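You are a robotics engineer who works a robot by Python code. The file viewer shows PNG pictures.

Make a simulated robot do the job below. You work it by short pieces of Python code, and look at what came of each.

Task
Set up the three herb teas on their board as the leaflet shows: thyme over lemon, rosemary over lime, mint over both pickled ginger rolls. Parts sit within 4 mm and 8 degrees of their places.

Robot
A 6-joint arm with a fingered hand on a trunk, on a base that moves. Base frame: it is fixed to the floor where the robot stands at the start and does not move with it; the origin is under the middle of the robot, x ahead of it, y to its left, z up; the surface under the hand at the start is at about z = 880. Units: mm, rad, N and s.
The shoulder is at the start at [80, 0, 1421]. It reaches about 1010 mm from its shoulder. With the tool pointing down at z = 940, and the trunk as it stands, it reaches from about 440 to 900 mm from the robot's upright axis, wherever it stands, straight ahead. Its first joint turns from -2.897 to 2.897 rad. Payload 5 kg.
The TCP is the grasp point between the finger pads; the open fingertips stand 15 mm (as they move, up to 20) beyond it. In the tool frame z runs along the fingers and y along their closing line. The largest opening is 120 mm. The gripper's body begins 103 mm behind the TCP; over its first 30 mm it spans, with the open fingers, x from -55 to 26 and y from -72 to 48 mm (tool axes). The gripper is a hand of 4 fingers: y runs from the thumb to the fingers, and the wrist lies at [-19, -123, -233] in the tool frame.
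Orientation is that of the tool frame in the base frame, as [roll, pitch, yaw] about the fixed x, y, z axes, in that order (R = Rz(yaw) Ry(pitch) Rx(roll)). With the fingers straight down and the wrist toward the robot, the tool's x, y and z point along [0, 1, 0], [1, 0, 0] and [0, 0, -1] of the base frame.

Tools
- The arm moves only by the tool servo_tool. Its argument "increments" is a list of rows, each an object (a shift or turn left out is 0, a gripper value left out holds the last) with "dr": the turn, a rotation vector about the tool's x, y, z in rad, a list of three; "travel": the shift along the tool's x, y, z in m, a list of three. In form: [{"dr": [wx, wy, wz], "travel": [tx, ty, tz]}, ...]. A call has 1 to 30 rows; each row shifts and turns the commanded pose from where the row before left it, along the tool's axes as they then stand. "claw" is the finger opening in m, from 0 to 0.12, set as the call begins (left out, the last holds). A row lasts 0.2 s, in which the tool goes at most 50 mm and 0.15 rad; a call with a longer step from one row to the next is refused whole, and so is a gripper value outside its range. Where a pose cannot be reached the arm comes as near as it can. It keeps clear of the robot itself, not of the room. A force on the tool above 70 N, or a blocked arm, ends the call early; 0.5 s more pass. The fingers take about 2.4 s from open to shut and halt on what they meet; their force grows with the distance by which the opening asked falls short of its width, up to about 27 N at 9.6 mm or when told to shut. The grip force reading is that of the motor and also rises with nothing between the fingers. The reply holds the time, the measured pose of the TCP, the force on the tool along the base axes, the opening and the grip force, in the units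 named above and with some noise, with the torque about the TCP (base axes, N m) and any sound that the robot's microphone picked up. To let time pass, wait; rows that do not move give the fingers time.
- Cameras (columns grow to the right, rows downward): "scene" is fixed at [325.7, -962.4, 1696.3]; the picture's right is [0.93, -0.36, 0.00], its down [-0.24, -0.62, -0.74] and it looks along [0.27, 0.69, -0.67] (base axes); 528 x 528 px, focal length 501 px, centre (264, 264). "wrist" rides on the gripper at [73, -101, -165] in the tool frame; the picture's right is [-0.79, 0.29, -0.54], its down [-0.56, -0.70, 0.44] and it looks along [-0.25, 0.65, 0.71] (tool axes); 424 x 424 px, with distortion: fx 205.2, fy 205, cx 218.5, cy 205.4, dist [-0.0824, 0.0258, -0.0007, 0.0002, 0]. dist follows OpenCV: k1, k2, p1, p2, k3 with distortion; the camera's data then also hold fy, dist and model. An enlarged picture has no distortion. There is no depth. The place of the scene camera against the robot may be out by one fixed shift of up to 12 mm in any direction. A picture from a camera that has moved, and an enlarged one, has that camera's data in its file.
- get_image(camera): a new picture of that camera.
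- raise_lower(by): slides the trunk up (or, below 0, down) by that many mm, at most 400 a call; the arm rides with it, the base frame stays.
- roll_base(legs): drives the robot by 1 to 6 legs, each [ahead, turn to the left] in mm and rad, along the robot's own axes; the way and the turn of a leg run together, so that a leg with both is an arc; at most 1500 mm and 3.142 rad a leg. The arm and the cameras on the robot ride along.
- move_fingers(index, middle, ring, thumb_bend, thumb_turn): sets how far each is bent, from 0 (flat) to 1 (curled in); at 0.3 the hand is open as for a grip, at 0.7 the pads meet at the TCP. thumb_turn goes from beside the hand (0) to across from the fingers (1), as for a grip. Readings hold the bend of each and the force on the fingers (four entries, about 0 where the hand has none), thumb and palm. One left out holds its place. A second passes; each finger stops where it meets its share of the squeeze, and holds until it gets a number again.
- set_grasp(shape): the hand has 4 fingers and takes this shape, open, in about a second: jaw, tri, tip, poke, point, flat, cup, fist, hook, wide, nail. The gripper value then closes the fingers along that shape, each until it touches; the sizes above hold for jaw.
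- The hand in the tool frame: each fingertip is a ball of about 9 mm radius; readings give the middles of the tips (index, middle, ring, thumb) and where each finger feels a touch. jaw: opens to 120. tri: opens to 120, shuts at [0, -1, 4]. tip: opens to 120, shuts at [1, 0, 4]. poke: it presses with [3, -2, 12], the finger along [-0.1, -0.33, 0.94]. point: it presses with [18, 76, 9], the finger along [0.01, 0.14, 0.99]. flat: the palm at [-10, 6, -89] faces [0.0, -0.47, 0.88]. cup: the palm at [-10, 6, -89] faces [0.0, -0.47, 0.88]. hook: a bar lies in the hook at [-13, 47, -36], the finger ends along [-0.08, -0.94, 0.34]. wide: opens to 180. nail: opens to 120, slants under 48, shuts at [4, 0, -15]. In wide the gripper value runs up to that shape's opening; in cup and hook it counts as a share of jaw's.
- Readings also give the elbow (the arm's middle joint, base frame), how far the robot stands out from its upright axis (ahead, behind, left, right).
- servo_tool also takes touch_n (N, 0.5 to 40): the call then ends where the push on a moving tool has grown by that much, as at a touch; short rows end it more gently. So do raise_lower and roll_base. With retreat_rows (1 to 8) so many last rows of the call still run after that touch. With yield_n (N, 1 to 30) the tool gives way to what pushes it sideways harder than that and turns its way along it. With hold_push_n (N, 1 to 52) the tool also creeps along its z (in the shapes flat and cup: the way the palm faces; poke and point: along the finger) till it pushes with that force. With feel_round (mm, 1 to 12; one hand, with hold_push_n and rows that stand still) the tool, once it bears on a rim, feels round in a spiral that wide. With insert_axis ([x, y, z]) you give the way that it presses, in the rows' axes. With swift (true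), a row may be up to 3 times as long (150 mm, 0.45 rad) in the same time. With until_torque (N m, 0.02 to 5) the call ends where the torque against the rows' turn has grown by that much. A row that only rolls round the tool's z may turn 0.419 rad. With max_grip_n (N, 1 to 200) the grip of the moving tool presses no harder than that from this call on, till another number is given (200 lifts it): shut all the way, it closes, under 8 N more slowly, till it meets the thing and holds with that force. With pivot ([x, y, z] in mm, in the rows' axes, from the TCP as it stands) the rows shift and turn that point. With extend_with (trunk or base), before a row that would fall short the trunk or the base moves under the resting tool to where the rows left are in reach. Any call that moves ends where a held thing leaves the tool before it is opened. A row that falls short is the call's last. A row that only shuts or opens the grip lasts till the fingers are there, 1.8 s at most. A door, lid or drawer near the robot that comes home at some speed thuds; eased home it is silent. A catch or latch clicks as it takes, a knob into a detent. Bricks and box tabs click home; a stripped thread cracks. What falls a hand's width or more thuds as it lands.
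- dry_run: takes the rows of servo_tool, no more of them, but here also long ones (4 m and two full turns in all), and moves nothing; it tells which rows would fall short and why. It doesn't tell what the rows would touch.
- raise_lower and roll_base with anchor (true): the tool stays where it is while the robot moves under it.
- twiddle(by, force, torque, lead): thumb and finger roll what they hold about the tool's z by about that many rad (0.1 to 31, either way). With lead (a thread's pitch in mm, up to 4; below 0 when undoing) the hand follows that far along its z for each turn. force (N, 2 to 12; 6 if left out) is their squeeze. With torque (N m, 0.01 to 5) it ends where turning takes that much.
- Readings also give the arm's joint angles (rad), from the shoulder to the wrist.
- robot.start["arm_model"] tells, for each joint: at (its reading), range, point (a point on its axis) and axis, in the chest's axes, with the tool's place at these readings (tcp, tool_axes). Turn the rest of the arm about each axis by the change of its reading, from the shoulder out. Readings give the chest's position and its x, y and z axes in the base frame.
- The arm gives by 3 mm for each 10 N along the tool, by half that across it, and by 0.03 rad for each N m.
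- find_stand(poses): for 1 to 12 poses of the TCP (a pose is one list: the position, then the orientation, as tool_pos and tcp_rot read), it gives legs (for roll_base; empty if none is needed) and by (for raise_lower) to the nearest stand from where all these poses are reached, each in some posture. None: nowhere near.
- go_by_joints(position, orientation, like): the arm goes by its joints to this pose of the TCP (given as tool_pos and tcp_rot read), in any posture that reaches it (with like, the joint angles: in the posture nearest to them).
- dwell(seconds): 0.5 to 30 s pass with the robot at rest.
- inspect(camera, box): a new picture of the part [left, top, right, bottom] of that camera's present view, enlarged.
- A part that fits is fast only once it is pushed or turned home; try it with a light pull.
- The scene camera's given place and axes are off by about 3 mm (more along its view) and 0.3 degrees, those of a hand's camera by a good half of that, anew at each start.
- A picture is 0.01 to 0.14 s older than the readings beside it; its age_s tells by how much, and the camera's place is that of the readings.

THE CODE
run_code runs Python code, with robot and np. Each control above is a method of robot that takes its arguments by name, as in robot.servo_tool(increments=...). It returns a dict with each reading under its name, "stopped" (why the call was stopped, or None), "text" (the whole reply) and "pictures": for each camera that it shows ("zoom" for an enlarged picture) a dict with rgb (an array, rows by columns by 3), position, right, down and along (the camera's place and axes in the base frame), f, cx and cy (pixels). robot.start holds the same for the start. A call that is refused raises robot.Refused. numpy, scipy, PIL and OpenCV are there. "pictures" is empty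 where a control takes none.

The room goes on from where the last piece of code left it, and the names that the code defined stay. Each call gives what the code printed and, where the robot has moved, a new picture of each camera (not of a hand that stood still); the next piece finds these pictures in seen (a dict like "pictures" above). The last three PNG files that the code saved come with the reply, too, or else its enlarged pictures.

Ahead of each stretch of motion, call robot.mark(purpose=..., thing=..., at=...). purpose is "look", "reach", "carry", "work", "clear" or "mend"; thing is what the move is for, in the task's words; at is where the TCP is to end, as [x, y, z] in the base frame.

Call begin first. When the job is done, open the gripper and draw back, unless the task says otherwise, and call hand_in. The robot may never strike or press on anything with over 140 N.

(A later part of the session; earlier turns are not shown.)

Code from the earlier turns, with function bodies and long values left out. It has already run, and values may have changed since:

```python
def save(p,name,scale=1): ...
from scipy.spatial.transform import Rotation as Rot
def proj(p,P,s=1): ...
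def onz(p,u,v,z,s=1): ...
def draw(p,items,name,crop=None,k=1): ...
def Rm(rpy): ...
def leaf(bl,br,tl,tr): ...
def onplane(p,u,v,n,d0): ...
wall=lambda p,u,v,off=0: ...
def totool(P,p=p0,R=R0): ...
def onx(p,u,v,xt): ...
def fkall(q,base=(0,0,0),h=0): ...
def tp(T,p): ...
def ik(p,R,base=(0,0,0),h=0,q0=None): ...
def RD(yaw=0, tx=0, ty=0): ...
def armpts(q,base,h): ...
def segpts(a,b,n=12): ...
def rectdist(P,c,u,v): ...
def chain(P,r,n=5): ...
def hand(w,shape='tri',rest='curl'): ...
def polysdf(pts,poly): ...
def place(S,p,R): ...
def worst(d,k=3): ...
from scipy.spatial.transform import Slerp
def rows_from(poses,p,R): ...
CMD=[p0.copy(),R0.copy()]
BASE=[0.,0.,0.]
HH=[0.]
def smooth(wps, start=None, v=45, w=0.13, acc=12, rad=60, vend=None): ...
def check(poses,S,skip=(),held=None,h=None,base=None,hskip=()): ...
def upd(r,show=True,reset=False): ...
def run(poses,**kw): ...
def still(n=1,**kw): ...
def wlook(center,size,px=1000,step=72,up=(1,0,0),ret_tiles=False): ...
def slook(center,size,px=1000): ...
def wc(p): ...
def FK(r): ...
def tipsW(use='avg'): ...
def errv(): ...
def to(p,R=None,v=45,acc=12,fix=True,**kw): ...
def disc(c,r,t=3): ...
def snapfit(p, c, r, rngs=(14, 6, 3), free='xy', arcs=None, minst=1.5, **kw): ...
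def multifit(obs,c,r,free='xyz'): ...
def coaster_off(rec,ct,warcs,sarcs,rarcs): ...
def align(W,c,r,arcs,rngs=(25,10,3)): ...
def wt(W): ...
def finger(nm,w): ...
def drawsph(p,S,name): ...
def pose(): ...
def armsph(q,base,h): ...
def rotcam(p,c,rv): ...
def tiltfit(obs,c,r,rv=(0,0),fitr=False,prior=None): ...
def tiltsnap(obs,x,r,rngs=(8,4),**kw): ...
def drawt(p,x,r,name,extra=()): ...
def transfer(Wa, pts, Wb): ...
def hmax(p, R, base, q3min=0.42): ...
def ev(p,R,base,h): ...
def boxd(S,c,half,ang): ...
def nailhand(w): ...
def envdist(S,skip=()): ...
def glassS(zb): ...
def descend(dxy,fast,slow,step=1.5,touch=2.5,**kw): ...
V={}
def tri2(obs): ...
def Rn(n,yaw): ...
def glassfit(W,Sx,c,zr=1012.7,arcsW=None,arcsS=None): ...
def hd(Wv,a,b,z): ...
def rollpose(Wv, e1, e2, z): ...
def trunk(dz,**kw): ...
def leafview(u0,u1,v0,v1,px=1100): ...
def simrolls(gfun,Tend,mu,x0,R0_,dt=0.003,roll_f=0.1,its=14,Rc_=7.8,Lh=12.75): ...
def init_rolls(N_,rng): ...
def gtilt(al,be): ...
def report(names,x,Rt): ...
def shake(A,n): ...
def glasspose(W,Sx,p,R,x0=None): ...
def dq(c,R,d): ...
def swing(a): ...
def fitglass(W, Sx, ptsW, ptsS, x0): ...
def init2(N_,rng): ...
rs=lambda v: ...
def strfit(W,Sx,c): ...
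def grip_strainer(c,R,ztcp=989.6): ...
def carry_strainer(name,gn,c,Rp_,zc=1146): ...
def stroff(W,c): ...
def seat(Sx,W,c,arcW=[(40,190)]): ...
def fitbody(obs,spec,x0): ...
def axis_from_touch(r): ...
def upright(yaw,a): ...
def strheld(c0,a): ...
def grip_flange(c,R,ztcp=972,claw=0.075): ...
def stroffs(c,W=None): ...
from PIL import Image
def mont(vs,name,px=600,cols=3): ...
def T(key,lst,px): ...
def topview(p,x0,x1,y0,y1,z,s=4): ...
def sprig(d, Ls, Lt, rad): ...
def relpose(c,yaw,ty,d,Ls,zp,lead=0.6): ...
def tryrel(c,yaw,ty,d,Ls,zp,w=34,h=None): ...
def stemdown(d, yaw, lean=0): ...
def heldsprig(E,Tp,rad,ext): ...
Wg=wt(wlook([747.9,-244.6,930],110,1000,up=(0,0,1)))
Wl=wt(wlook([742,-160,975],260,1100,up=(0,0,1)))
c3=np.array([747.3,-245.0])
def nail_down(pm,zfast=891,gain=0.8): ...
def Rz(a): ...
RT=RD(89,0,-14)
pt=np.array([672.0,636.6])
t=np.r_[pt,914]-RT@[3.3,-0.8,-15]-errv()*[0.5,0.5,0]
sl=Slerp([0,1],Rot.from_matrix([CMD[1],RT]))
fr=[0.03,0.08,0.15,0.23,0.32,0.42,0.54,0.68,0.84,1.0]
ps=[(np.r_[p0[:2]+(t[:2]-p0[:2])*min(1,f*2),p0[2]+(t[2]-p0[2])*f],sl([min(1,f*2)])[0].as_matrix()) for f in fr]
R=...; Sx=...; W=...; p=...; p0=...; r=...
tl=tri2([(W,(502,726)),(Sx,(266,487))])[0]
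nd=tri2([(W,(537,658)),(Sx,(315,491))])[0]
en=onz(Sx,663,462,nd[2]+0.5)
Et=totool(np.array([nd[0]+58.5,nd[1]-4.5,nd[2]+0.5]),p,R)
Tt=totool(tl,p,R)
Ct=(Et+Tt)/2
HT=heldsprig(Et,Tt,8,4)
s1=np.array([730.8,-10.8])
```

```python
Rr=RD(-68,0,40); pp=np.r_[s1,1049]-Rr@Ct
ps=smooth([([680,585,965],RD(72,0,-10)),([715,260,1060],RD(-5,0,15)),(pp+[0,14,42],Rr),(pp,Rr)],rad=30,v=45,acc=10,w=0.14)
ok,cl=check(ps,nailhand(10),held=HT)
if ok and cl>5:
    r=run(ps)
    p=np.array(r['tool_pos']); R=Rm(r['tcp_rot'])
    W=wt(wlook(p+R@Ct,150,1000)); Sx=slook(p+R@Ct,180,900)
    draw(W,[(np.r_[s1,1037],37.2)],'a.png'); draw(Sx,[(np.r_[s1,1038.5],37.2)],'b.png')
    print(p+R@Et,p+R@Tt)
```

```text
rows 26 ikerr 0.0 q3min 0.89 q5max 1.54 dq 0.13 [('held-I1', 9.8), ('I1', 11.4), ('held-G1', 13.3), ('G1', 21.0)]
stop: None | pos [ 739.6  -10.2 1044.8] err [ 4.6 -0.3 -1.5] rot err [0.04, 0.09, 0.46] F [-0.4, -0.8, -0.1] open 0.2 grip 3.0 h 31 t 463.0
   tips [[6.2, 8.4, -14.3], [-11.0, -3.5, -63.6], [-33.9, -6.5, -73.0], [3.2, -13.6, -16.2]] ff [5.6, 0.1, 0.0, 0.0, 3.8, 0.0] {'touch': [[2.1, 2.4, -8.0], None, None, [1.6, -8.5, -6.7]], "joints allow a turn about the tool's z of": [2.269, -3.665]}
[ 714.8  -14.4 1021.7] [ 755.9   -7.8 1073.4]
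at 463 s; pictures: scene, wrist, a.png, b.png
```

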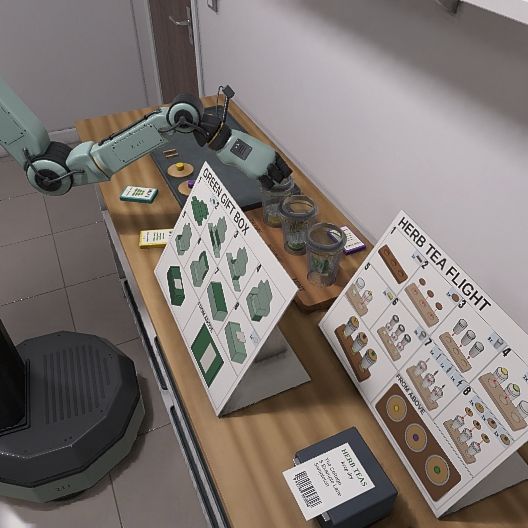

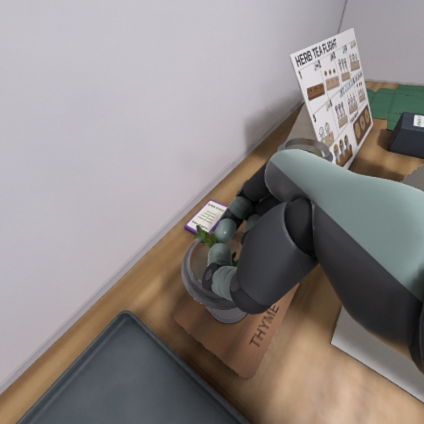

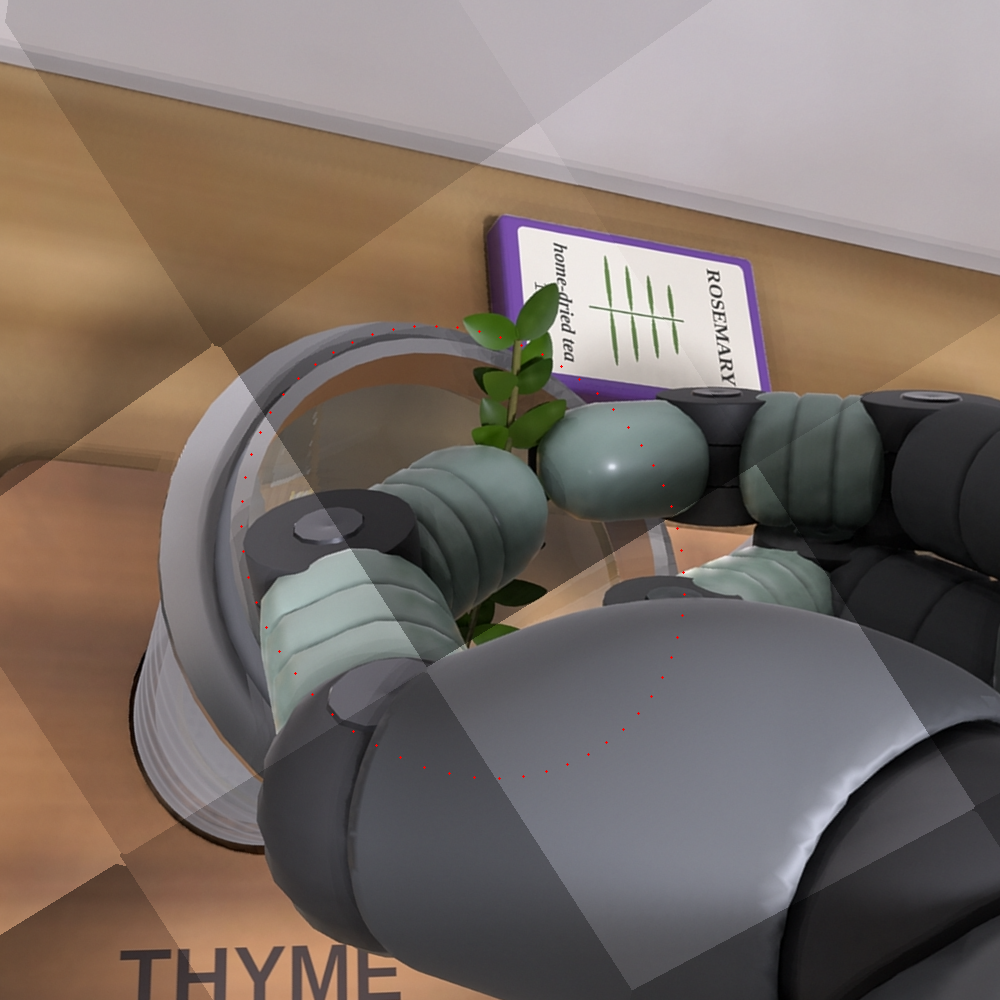

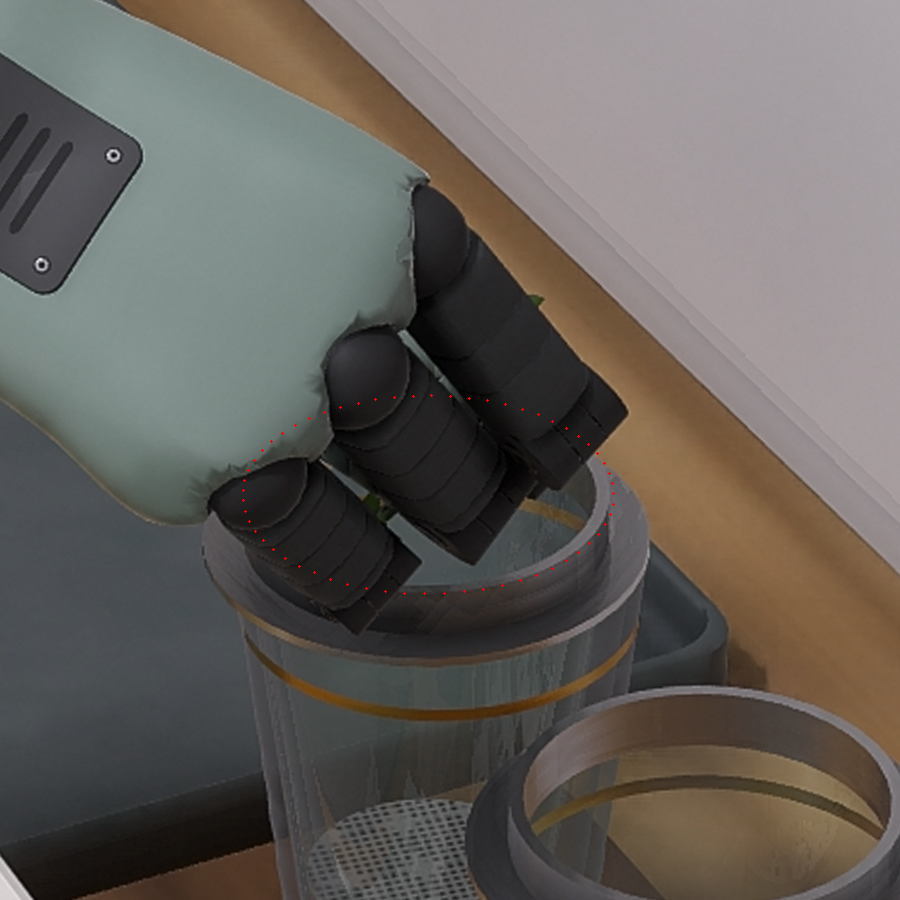

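```python
robot.mark(purpose='clear',thing='thyme',at=[float(v) for v in CMD[0]])
r=still(2,claw=0.03)
W=wt(wlook([*s1,990],170,1000)); Sx=slook([*s1,990],180,900); save(W,'a.png'); save(Sx,'b.png')
mont(V['lids'],'c.png',800,2)
```

```text
stop: None | pos [ 739.6  -10.2 1045.2] err [ 4.6 -0.3 -1.1] rot err [-0.05, 0.05, 0.5] F [-0.4, 0.1, 0.8] open 29.9 grip 0.1 h 31 t 464.6
   tips [[3.1, 24.7, -13.9], [-11.0, -4.3, -56.1], [-33.4, -8.0, -65.9], [2.3, -25.1, -17.0]] ff [0.0, 0.0, 0.0, 0.0, 0.1, 0.1] {'mean force': [-0.02, 0.01, 0.11], "joints allow a turn about the tool's z of": [2.269, -3.665]}
at 465 s; pictures: scene, wrist, a.png, b.png, c.png
```

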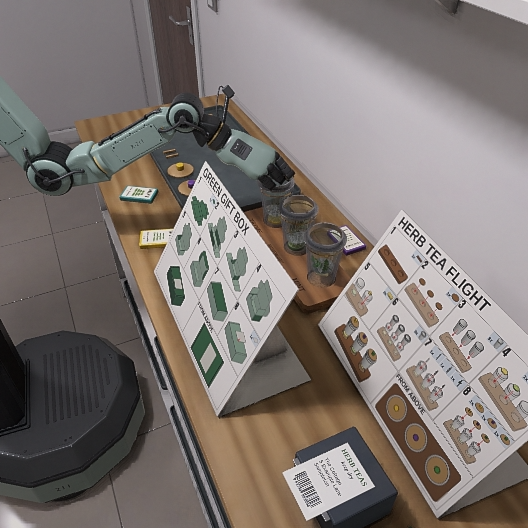

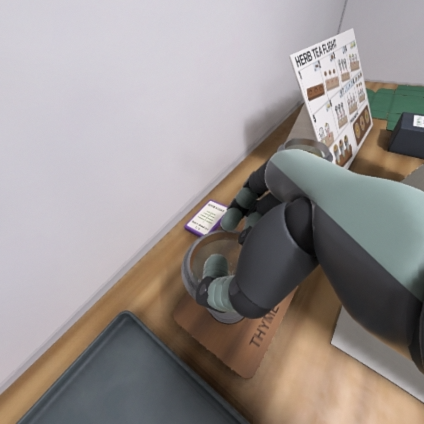

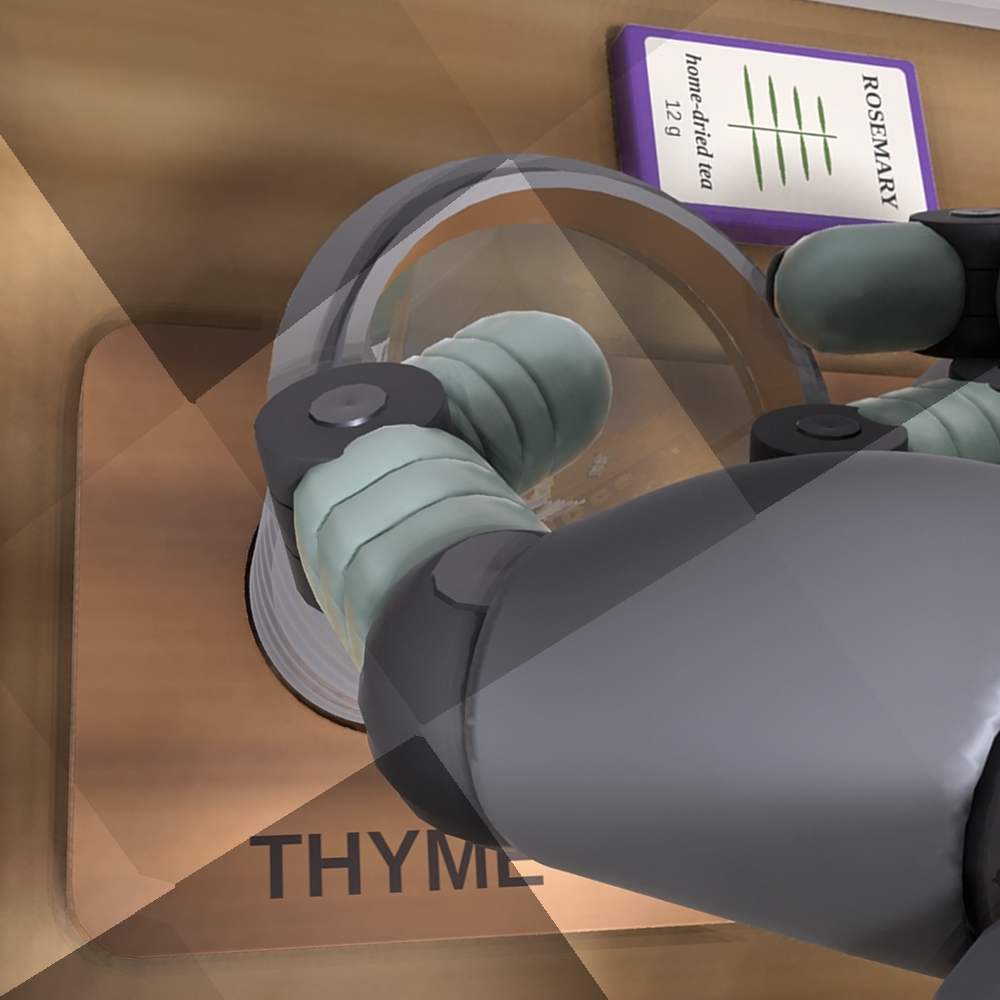

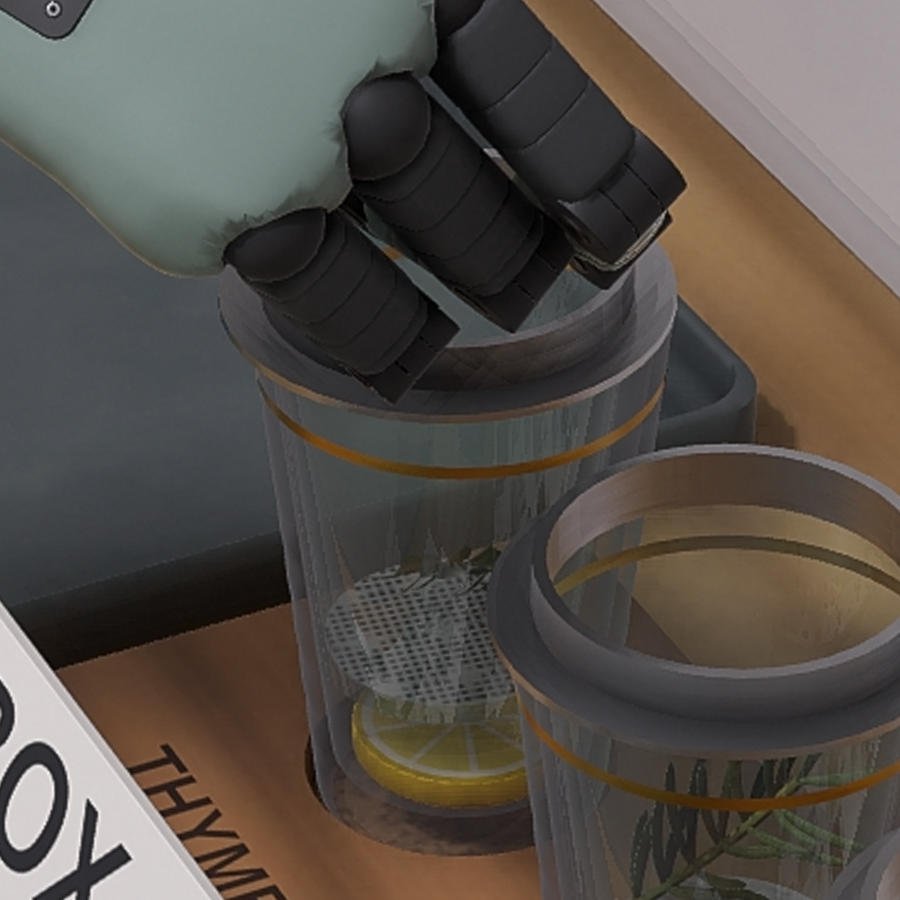

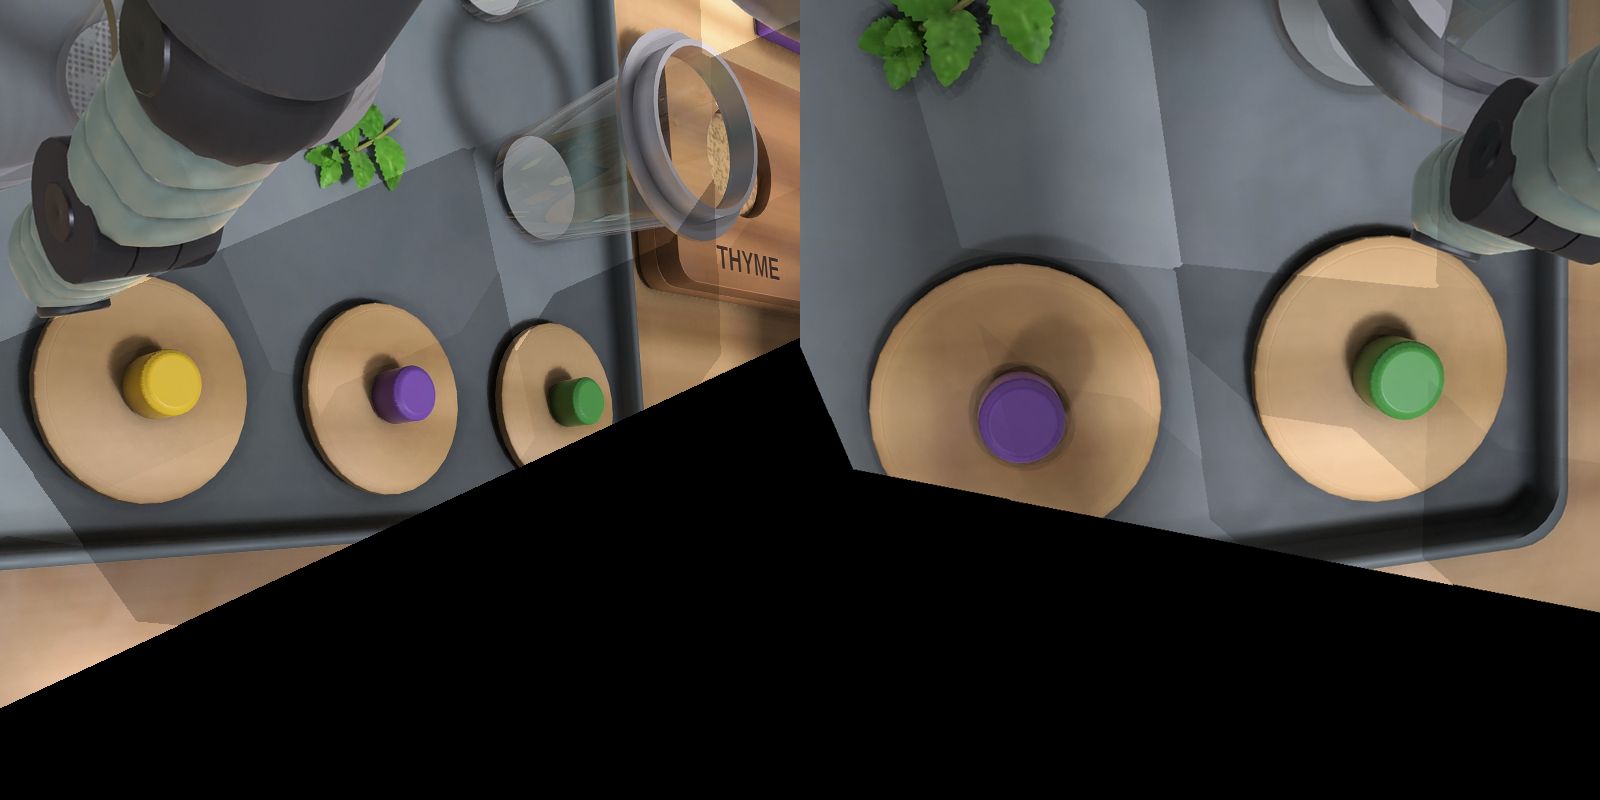

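```python
Sg=slook([747.9,-244.6,985],170,1100); save(Sg,'a.png')
im=Image.fromarray(Wl['rgb']).crop((540,280,880,780)).resize((1020,1500),Image.BICUBIC); im.save('b.png')
for nm,pv,c_,rr,arc in (('floor wrist',Wg,[749,-243,945],25.5,None),):
    print(nm,snapfit(pv,c_,rr,rngs=(20,8,4),free='xyz')[::2])
```

```text
floor wrist (array([ 755.2, -253.5,  942. ,   25.5]), (60, 180, 0.81))
at 465 s; pictures: a.png, b.png
```

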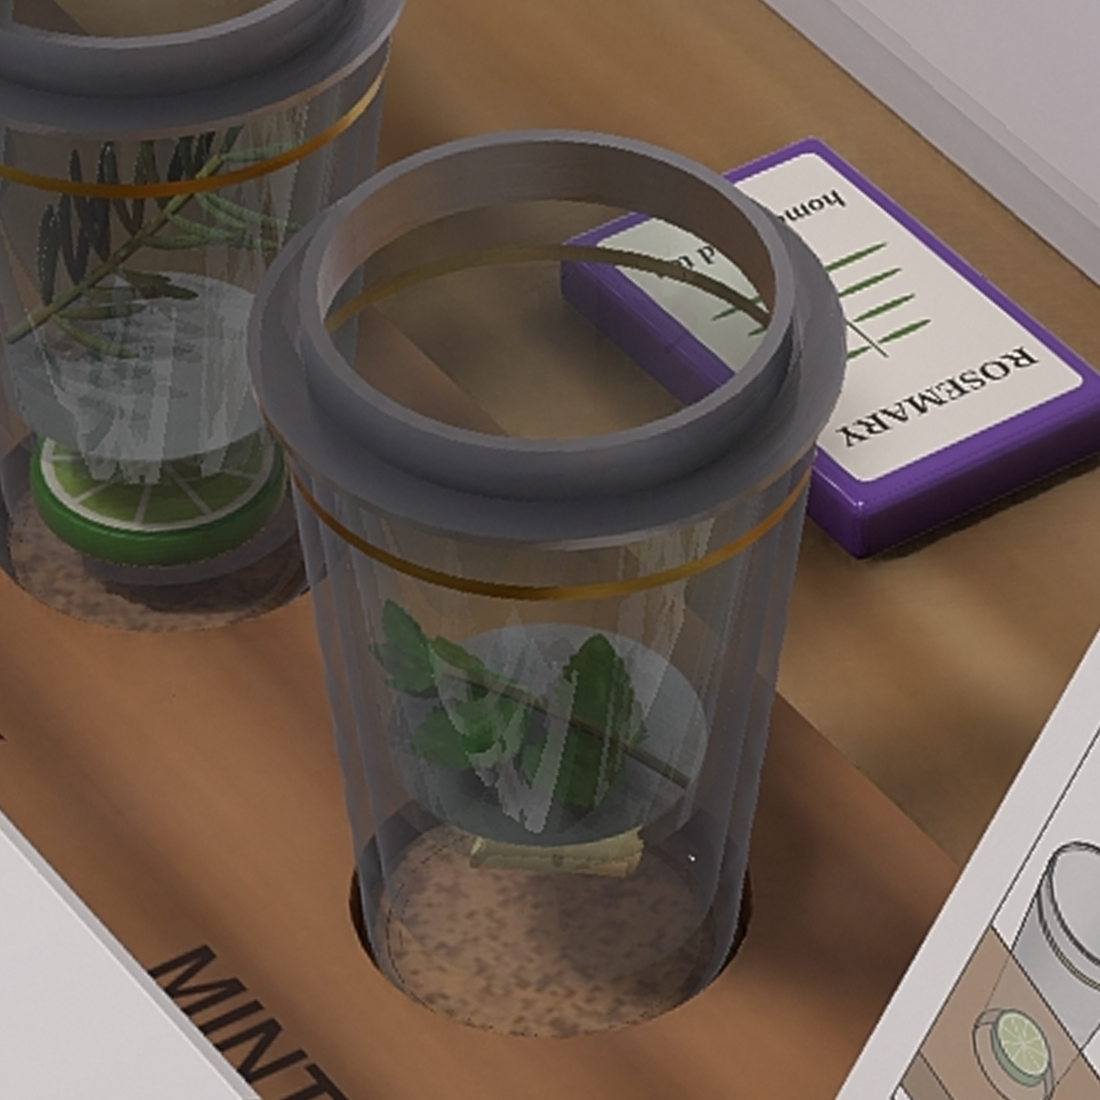

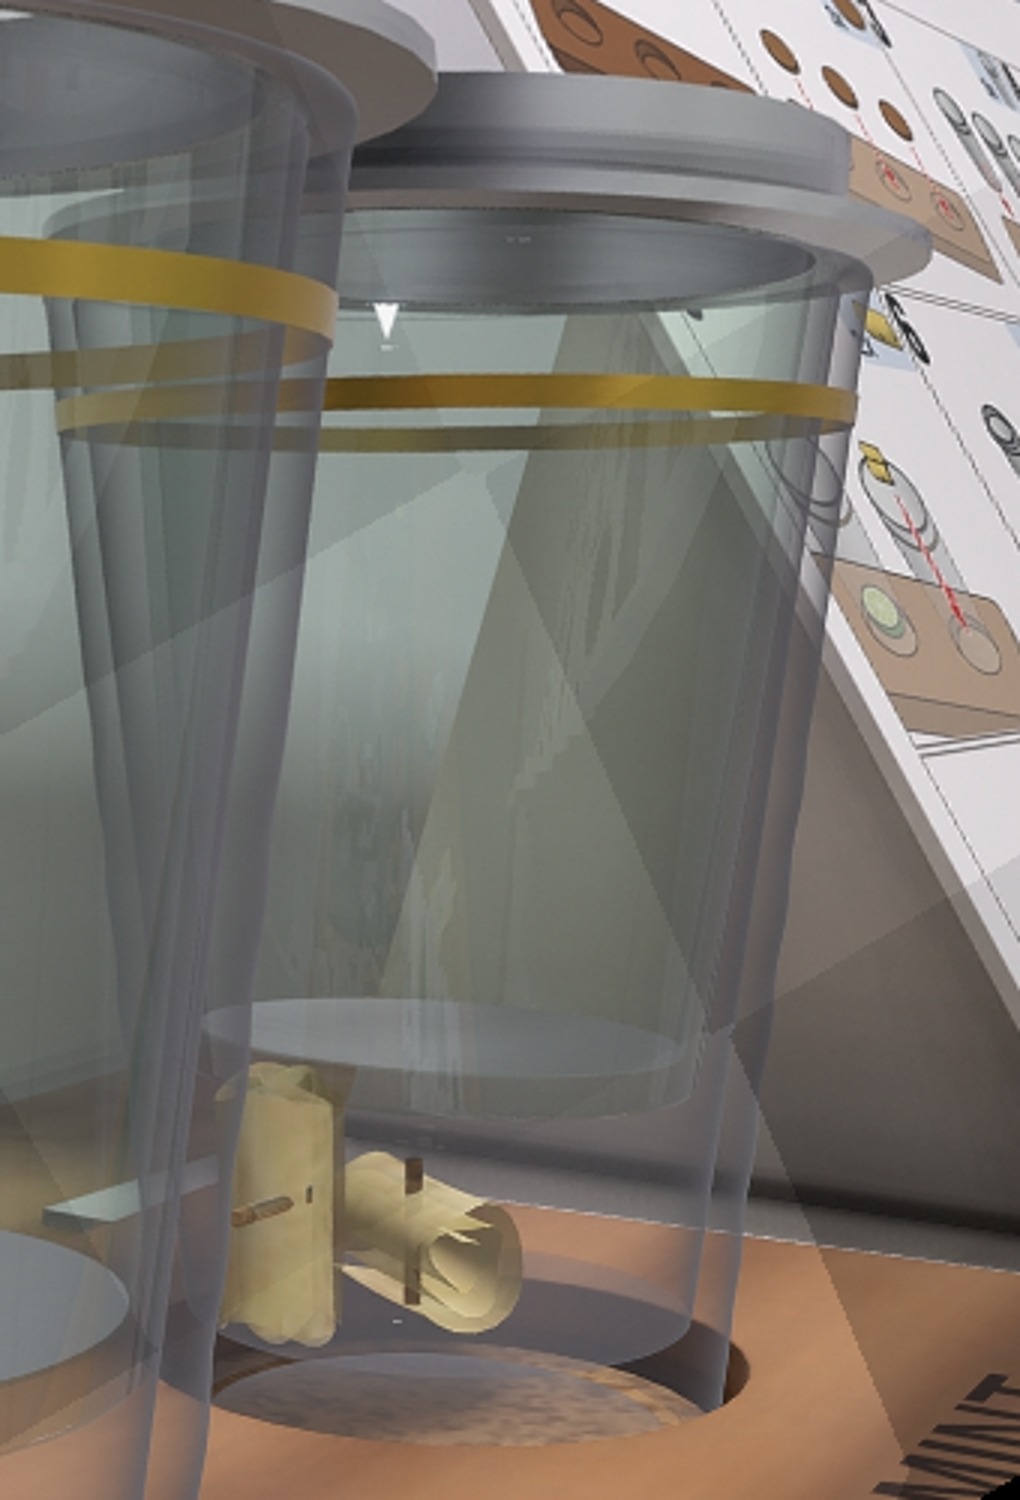

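```python
RL=RD(-30); lg=np.array([582.6,131.0])
p=CMD[0].copy()
ps=smooth([(p+[-5,12,34],CMD[1]),([625,115,1030],RD(-40,0,8)),([*lg,975],RL),([*lg,952],RL)],rad=30,v=36,acc=10)
ok,cl=check(ps,nailhand(32))
if ok and cl>5:
    robot.mark(purpose='reach',thing='green lid',at=[582.6,131.0,911.5])
    r=run(ps)
    if not r['stopped']:
        upd(robot.set_grasp(shape='tri'))
        W=wt(wlook([*lg,900],130,1000)); draw(W,[([*lg,897],38.6),([*lg,915],10.8)],'a.png')
        print(snapfit(W,[*lg,896.5],38.6,rngs=(14,6,3),free='xy',arcs=[(-20,130)])[::2],snapfit(W,[*lg,896.5],38.6,rngs=(14,6,3),free='xyz',arcs=[(-20,130)])[::2])
        Sx=slook([740,-128,985],400,1100); save(Sx,'b.png')
```

```text
rows 13 ikerr 0.0 q3min 1.77 q5max 1.63 dq 0.10 [('I1', 18.9), ('G1', 26.7), ('gift', 37.3), ('I2', 39.6)]
stop: None | pos [586.3 129.1 950.9] err [ 3.7 -1.9 -1.1] rot err [-0.03, 0.06, 0.33] F [0.6, 1.2, -0.7] open 29.9 grip 0.0 h 31 t 467.8
   tips [[3.1, 24.7, -13.9], [-11.0, -4.3, -56.1], [-33.4, -8.0, -65.9], [2.3, -25.1, -17.0]] ff [0.1, 0.1, 0.1, 0.0, 0.0, 0.0] {"joints allow a turn about the tool's z of": [1.047, -1.92]}
stop: None | pos [586.2 129.1 950.9] err [ 3.6 -1.9 -1.1] rot err [-0.03, 0.06, 0.33] F [0.0, 0.3, 0.1] open 112.4 grip 0.0 h 31 t 468.7
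   tips [[11.4, 66.9, 5.0], [-10.9, 65.0, 4.5], [-33.4, -8.0, -65.9], [1.6, -66.5, 2.3]] ff [0.1, 0.0, 0.0, 0.0, 0.0, 0.1] {}
(array([582. , 131.3, 896.5,  38.6]), (93, 100, 0.56)) (array([582. , 131.4, 896.7,  38.6]), (92, 100, 0.55))
at 469 s; pictures: scene, wrist, a.png, b.png
```

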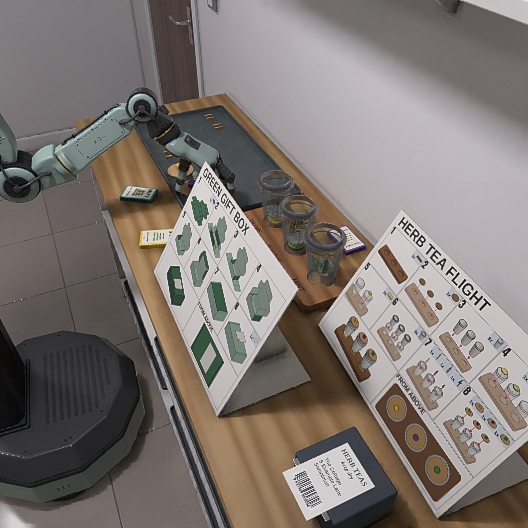

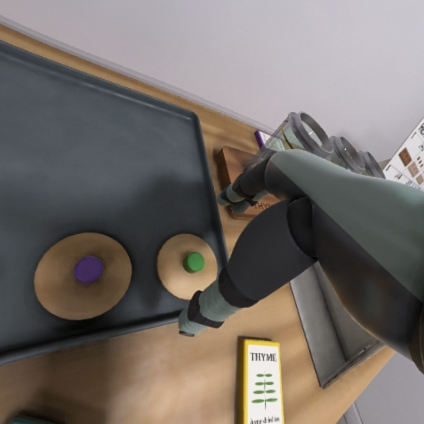

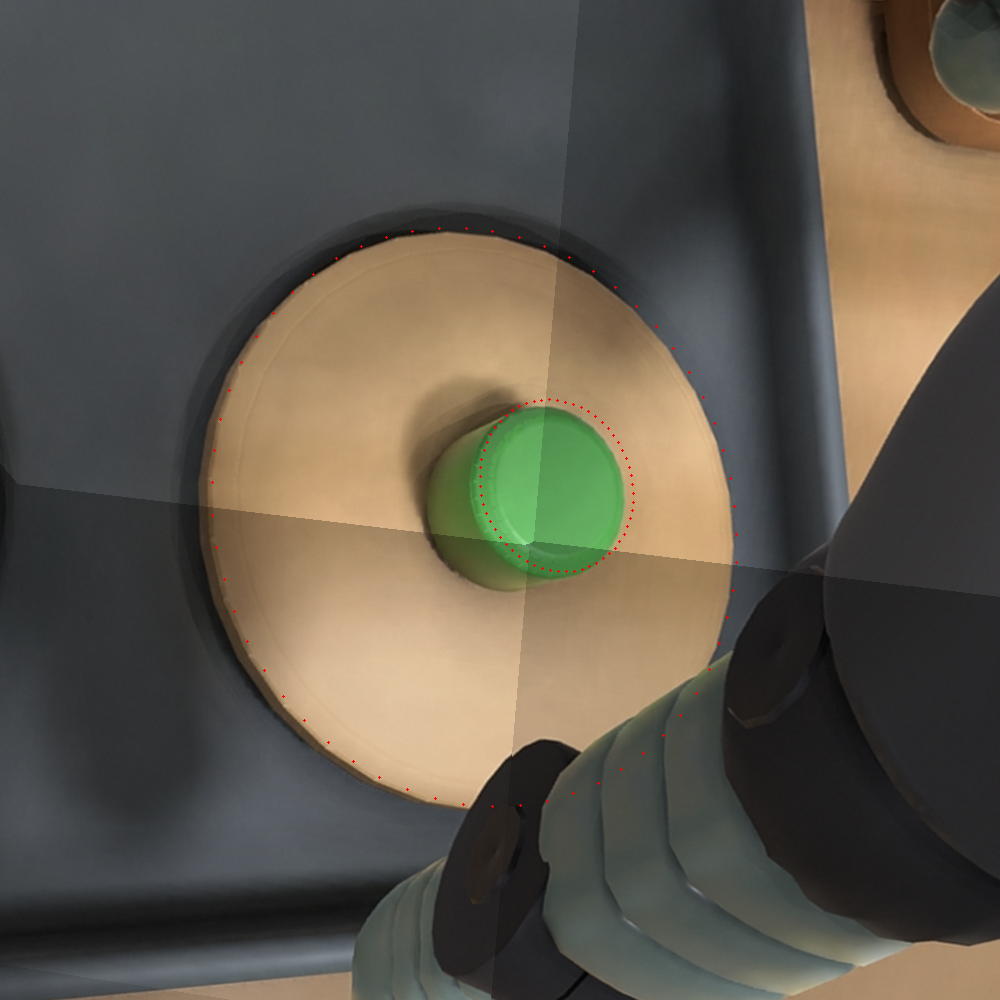

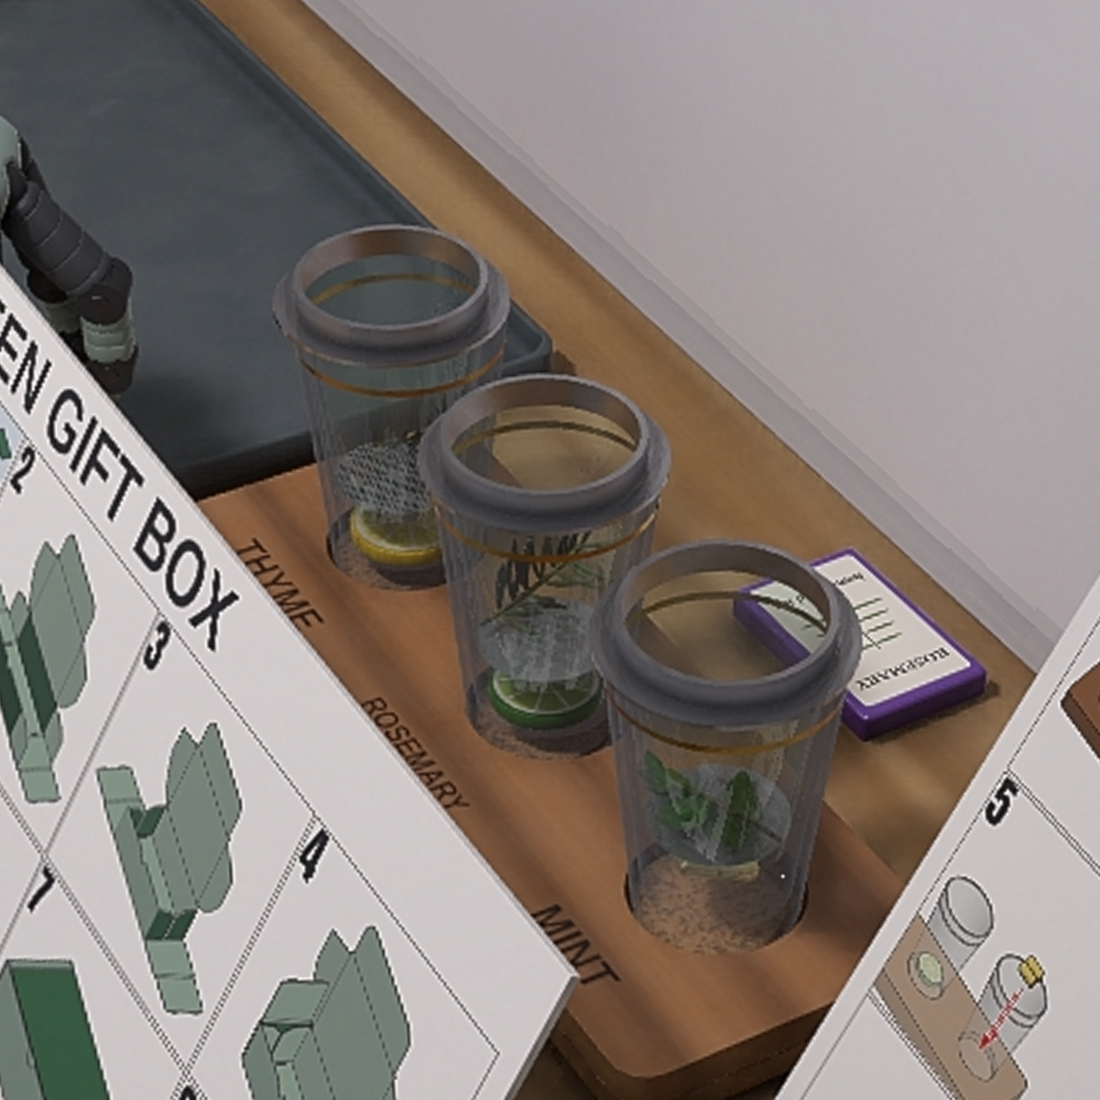

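```python
def lid_down(c,R,gain=0.75):
    e=errv(); t=np.r_[(np.r_[c,0]-R@[0,-1.0,0])[:2]-e[:2]*gain,922]; p0=CMD[0].copy()
    fr=[0.06,0.16,0.3,0.45,0.6,0.75,0.89,1.0]
    r=run([(np.r_[p0[:2]+(t[:2]-p0[:2])*min(1,f*2),p0[2]+(t[2]-p0[2])*f],R) for f in fr],claw=0.036)
    if r['stopped']: return r
    d=(np.r_[c,0]-R@[0,-1.0,0])[:2]-np.array(r['tool_pos'])[:2]; print('d',d)
    r=descend(d*0.6 if np.abs(d).max()>1.0 else [0,0],r['tool_pos'][2]-914,6,step=1.5,touch=2.5)
    print('left',(np.r_[c,0]-R@[0,-1.0,0])[:2]-np.array(r['tool_pos'])[:2]); return r
lg=np.array([581.9,131.4])
r=lid_down(lg,RL)
W=wt(wlook([*lg,903],110,1000)); draw(W,[([*lg,896.5],38.6),([*lg,912.5],10.8)],'a.png')
```

```text
stop: None | pos [584.2 131.3 923.5] err [ 4.1 -1.   1.5] rot err [-0.03, 0.06, 0.33] F [-0.4, 0.4, 0.0] open 37.3 grip 0.0 h 31 t 471.0
   tips [[11.4, 27.1, 4.6], [-10.8, 27.2, 4.6], [-34.1, -7.9, -65.4], [0.1, -27.7, 4.1]] ff [0.1, 0.1, 0.0, 0.0, 0.1, 0.1] {"joints allow a turn about the tool's z of": [1.222, -2.094]}
d [-1.4 -0.4]
stop: stopped in row 5: the force on the tool changed by as much as was asked; the commanded pose now lies on the row's line, as far along as the tool got | pos [583.6 129.8 911.2] err [0. 0. 0.] rot err [0.0, 0.0, 0.0] F [0.2, 0.1, 1.3] open 37.2 grip 0.0 h 30 t 472.5
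   tips [[11.4, 27.1, 4.6], [-11.3, 27.2, 4.5], [-31.9, -7.2, -65.9], [-0.4, -27.4, 4.0]] ff [0.0, 0.1, 0.0, 0.0, 0.6, 0.0] {'touch': [None, None, None, [4.0, -31.9, 15.3]], "joints allow a turn about the tool's z of": [1.222, -2.094], 'stopped in row 5': "the force on the tool changed by as much as was asked; the commanded pose now lies on the row's line, as far along as the tool got"}
left [-0.8  1.1]
at 473 s; pictures: scene, wrist, a.png
```

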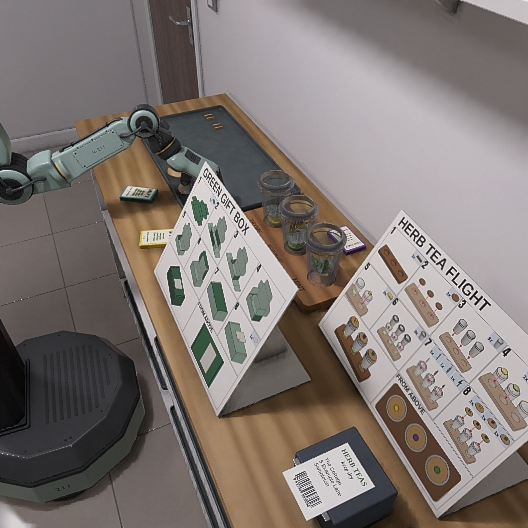

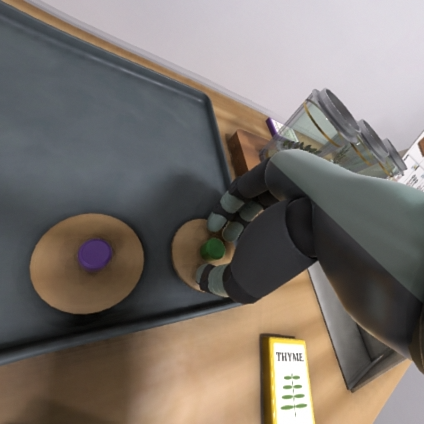

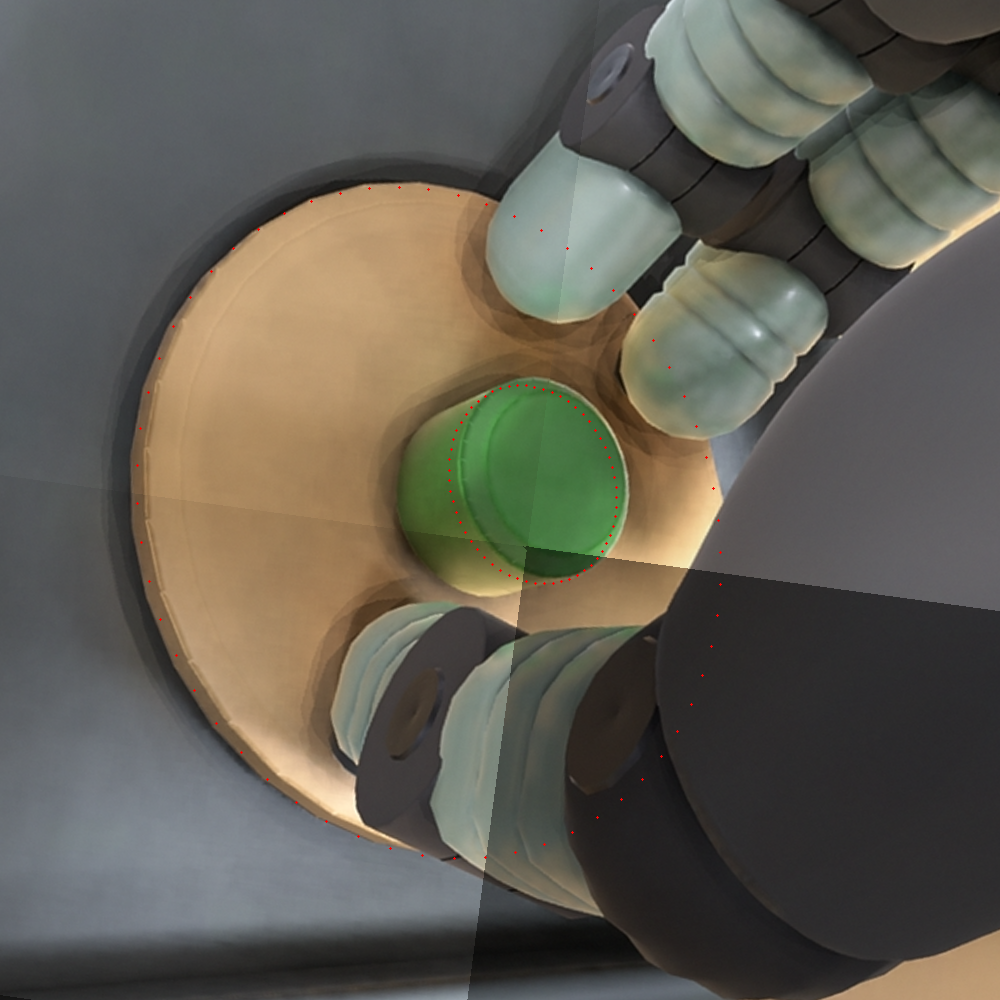

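```python
def lid_grip(thing,dest):
    r=still(1,claw=0.008,max_grip_n=6)
    if r['gripper_force']>4 and r['opening']>10:
        robot.mark(purpose='carry',thing=thing,at=[float(dest[0]),float(dest[1]),1058.0])
        r=run(smooth([(CMD[0]+[0,0,32],CMD[1])],v=14,acc=5,vend=8))
    p=np.array(r['tool_pos']); R=Rm(r['tcp_rot'])
    W=wt(wlook(p+R@[0,0,10],110,1000))
    f=snapfit(W,p+R@[0,-1.5,15],38.6,rngs=(20,8,3),free='xyz',arcs=[(-20,130)]); print('lid in tool',totool(f[0][:3],p,R),f[2])
    draw(W,[(f[0][:3],38.6),(f[0][:3]+[0,0,16.5],10.8)],'a.png'); return r,W,totool(f[0][:3],p,R)
r,W,lt=lid_grip('green lid',c3)
Wt=wt(wlook([735,-40,970],220,1000,up=(0,0,1))); save(Wt,'b.png')
```

```text
stop: None | pos [583.8 129.7 911.5] err [ 0.2 -0.1  0.3] rot err [0.0, 0.0, 0.0] F [0.5, -0.4, 1.0] open 20.0 grip 5.3 h 31 t 473.2
   tips [[12.2, 18.8, 4.9], [-11.2, 17.5, 5.6], [-31.9, -7.2, -65.9], [0.4, -18.9, 3.4]] ff [0.0, 0.0, 0.1, 0.1, 0.8, 0.1] {'mean force': [-0.11, -0.16, 1.19], 'touch': [None, None, None, [4.2, -21.9, 15.5]], "joints allow a turn about the tool's z of": [1.222, -2.094]}
stop: None | pos [583.2 130.1 942.5] err [-0.4  0.3 -0.7] rot err [-0.0, -0.0, -0.0] F [-0.4, 0.2, -0.7] open 18.8 grip 5.9 h 30 t 474.6
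   tips [[11.1, 17.2, 4.1], [-11.0, 16.1, 4.3], [-33.2, -6.1, -77.1], [0.0, -16.9, 3.4]] ff [1.8, 1.8, 0.0, 0.0, 3.6, 0.0] {'touch': [[7.3, 10.3, 3.9], [-5.8, 10.7, 4.0], None, [1.7, -8.2, 3.2]], "joints allow a turn about the tool's z of": [1.047, -1.92]}
lid in tool [ 1.7 -2.  10.5] (71, 100, 0.78)
at 475 s; pictures: scene, wrist, a.png, b.png
```

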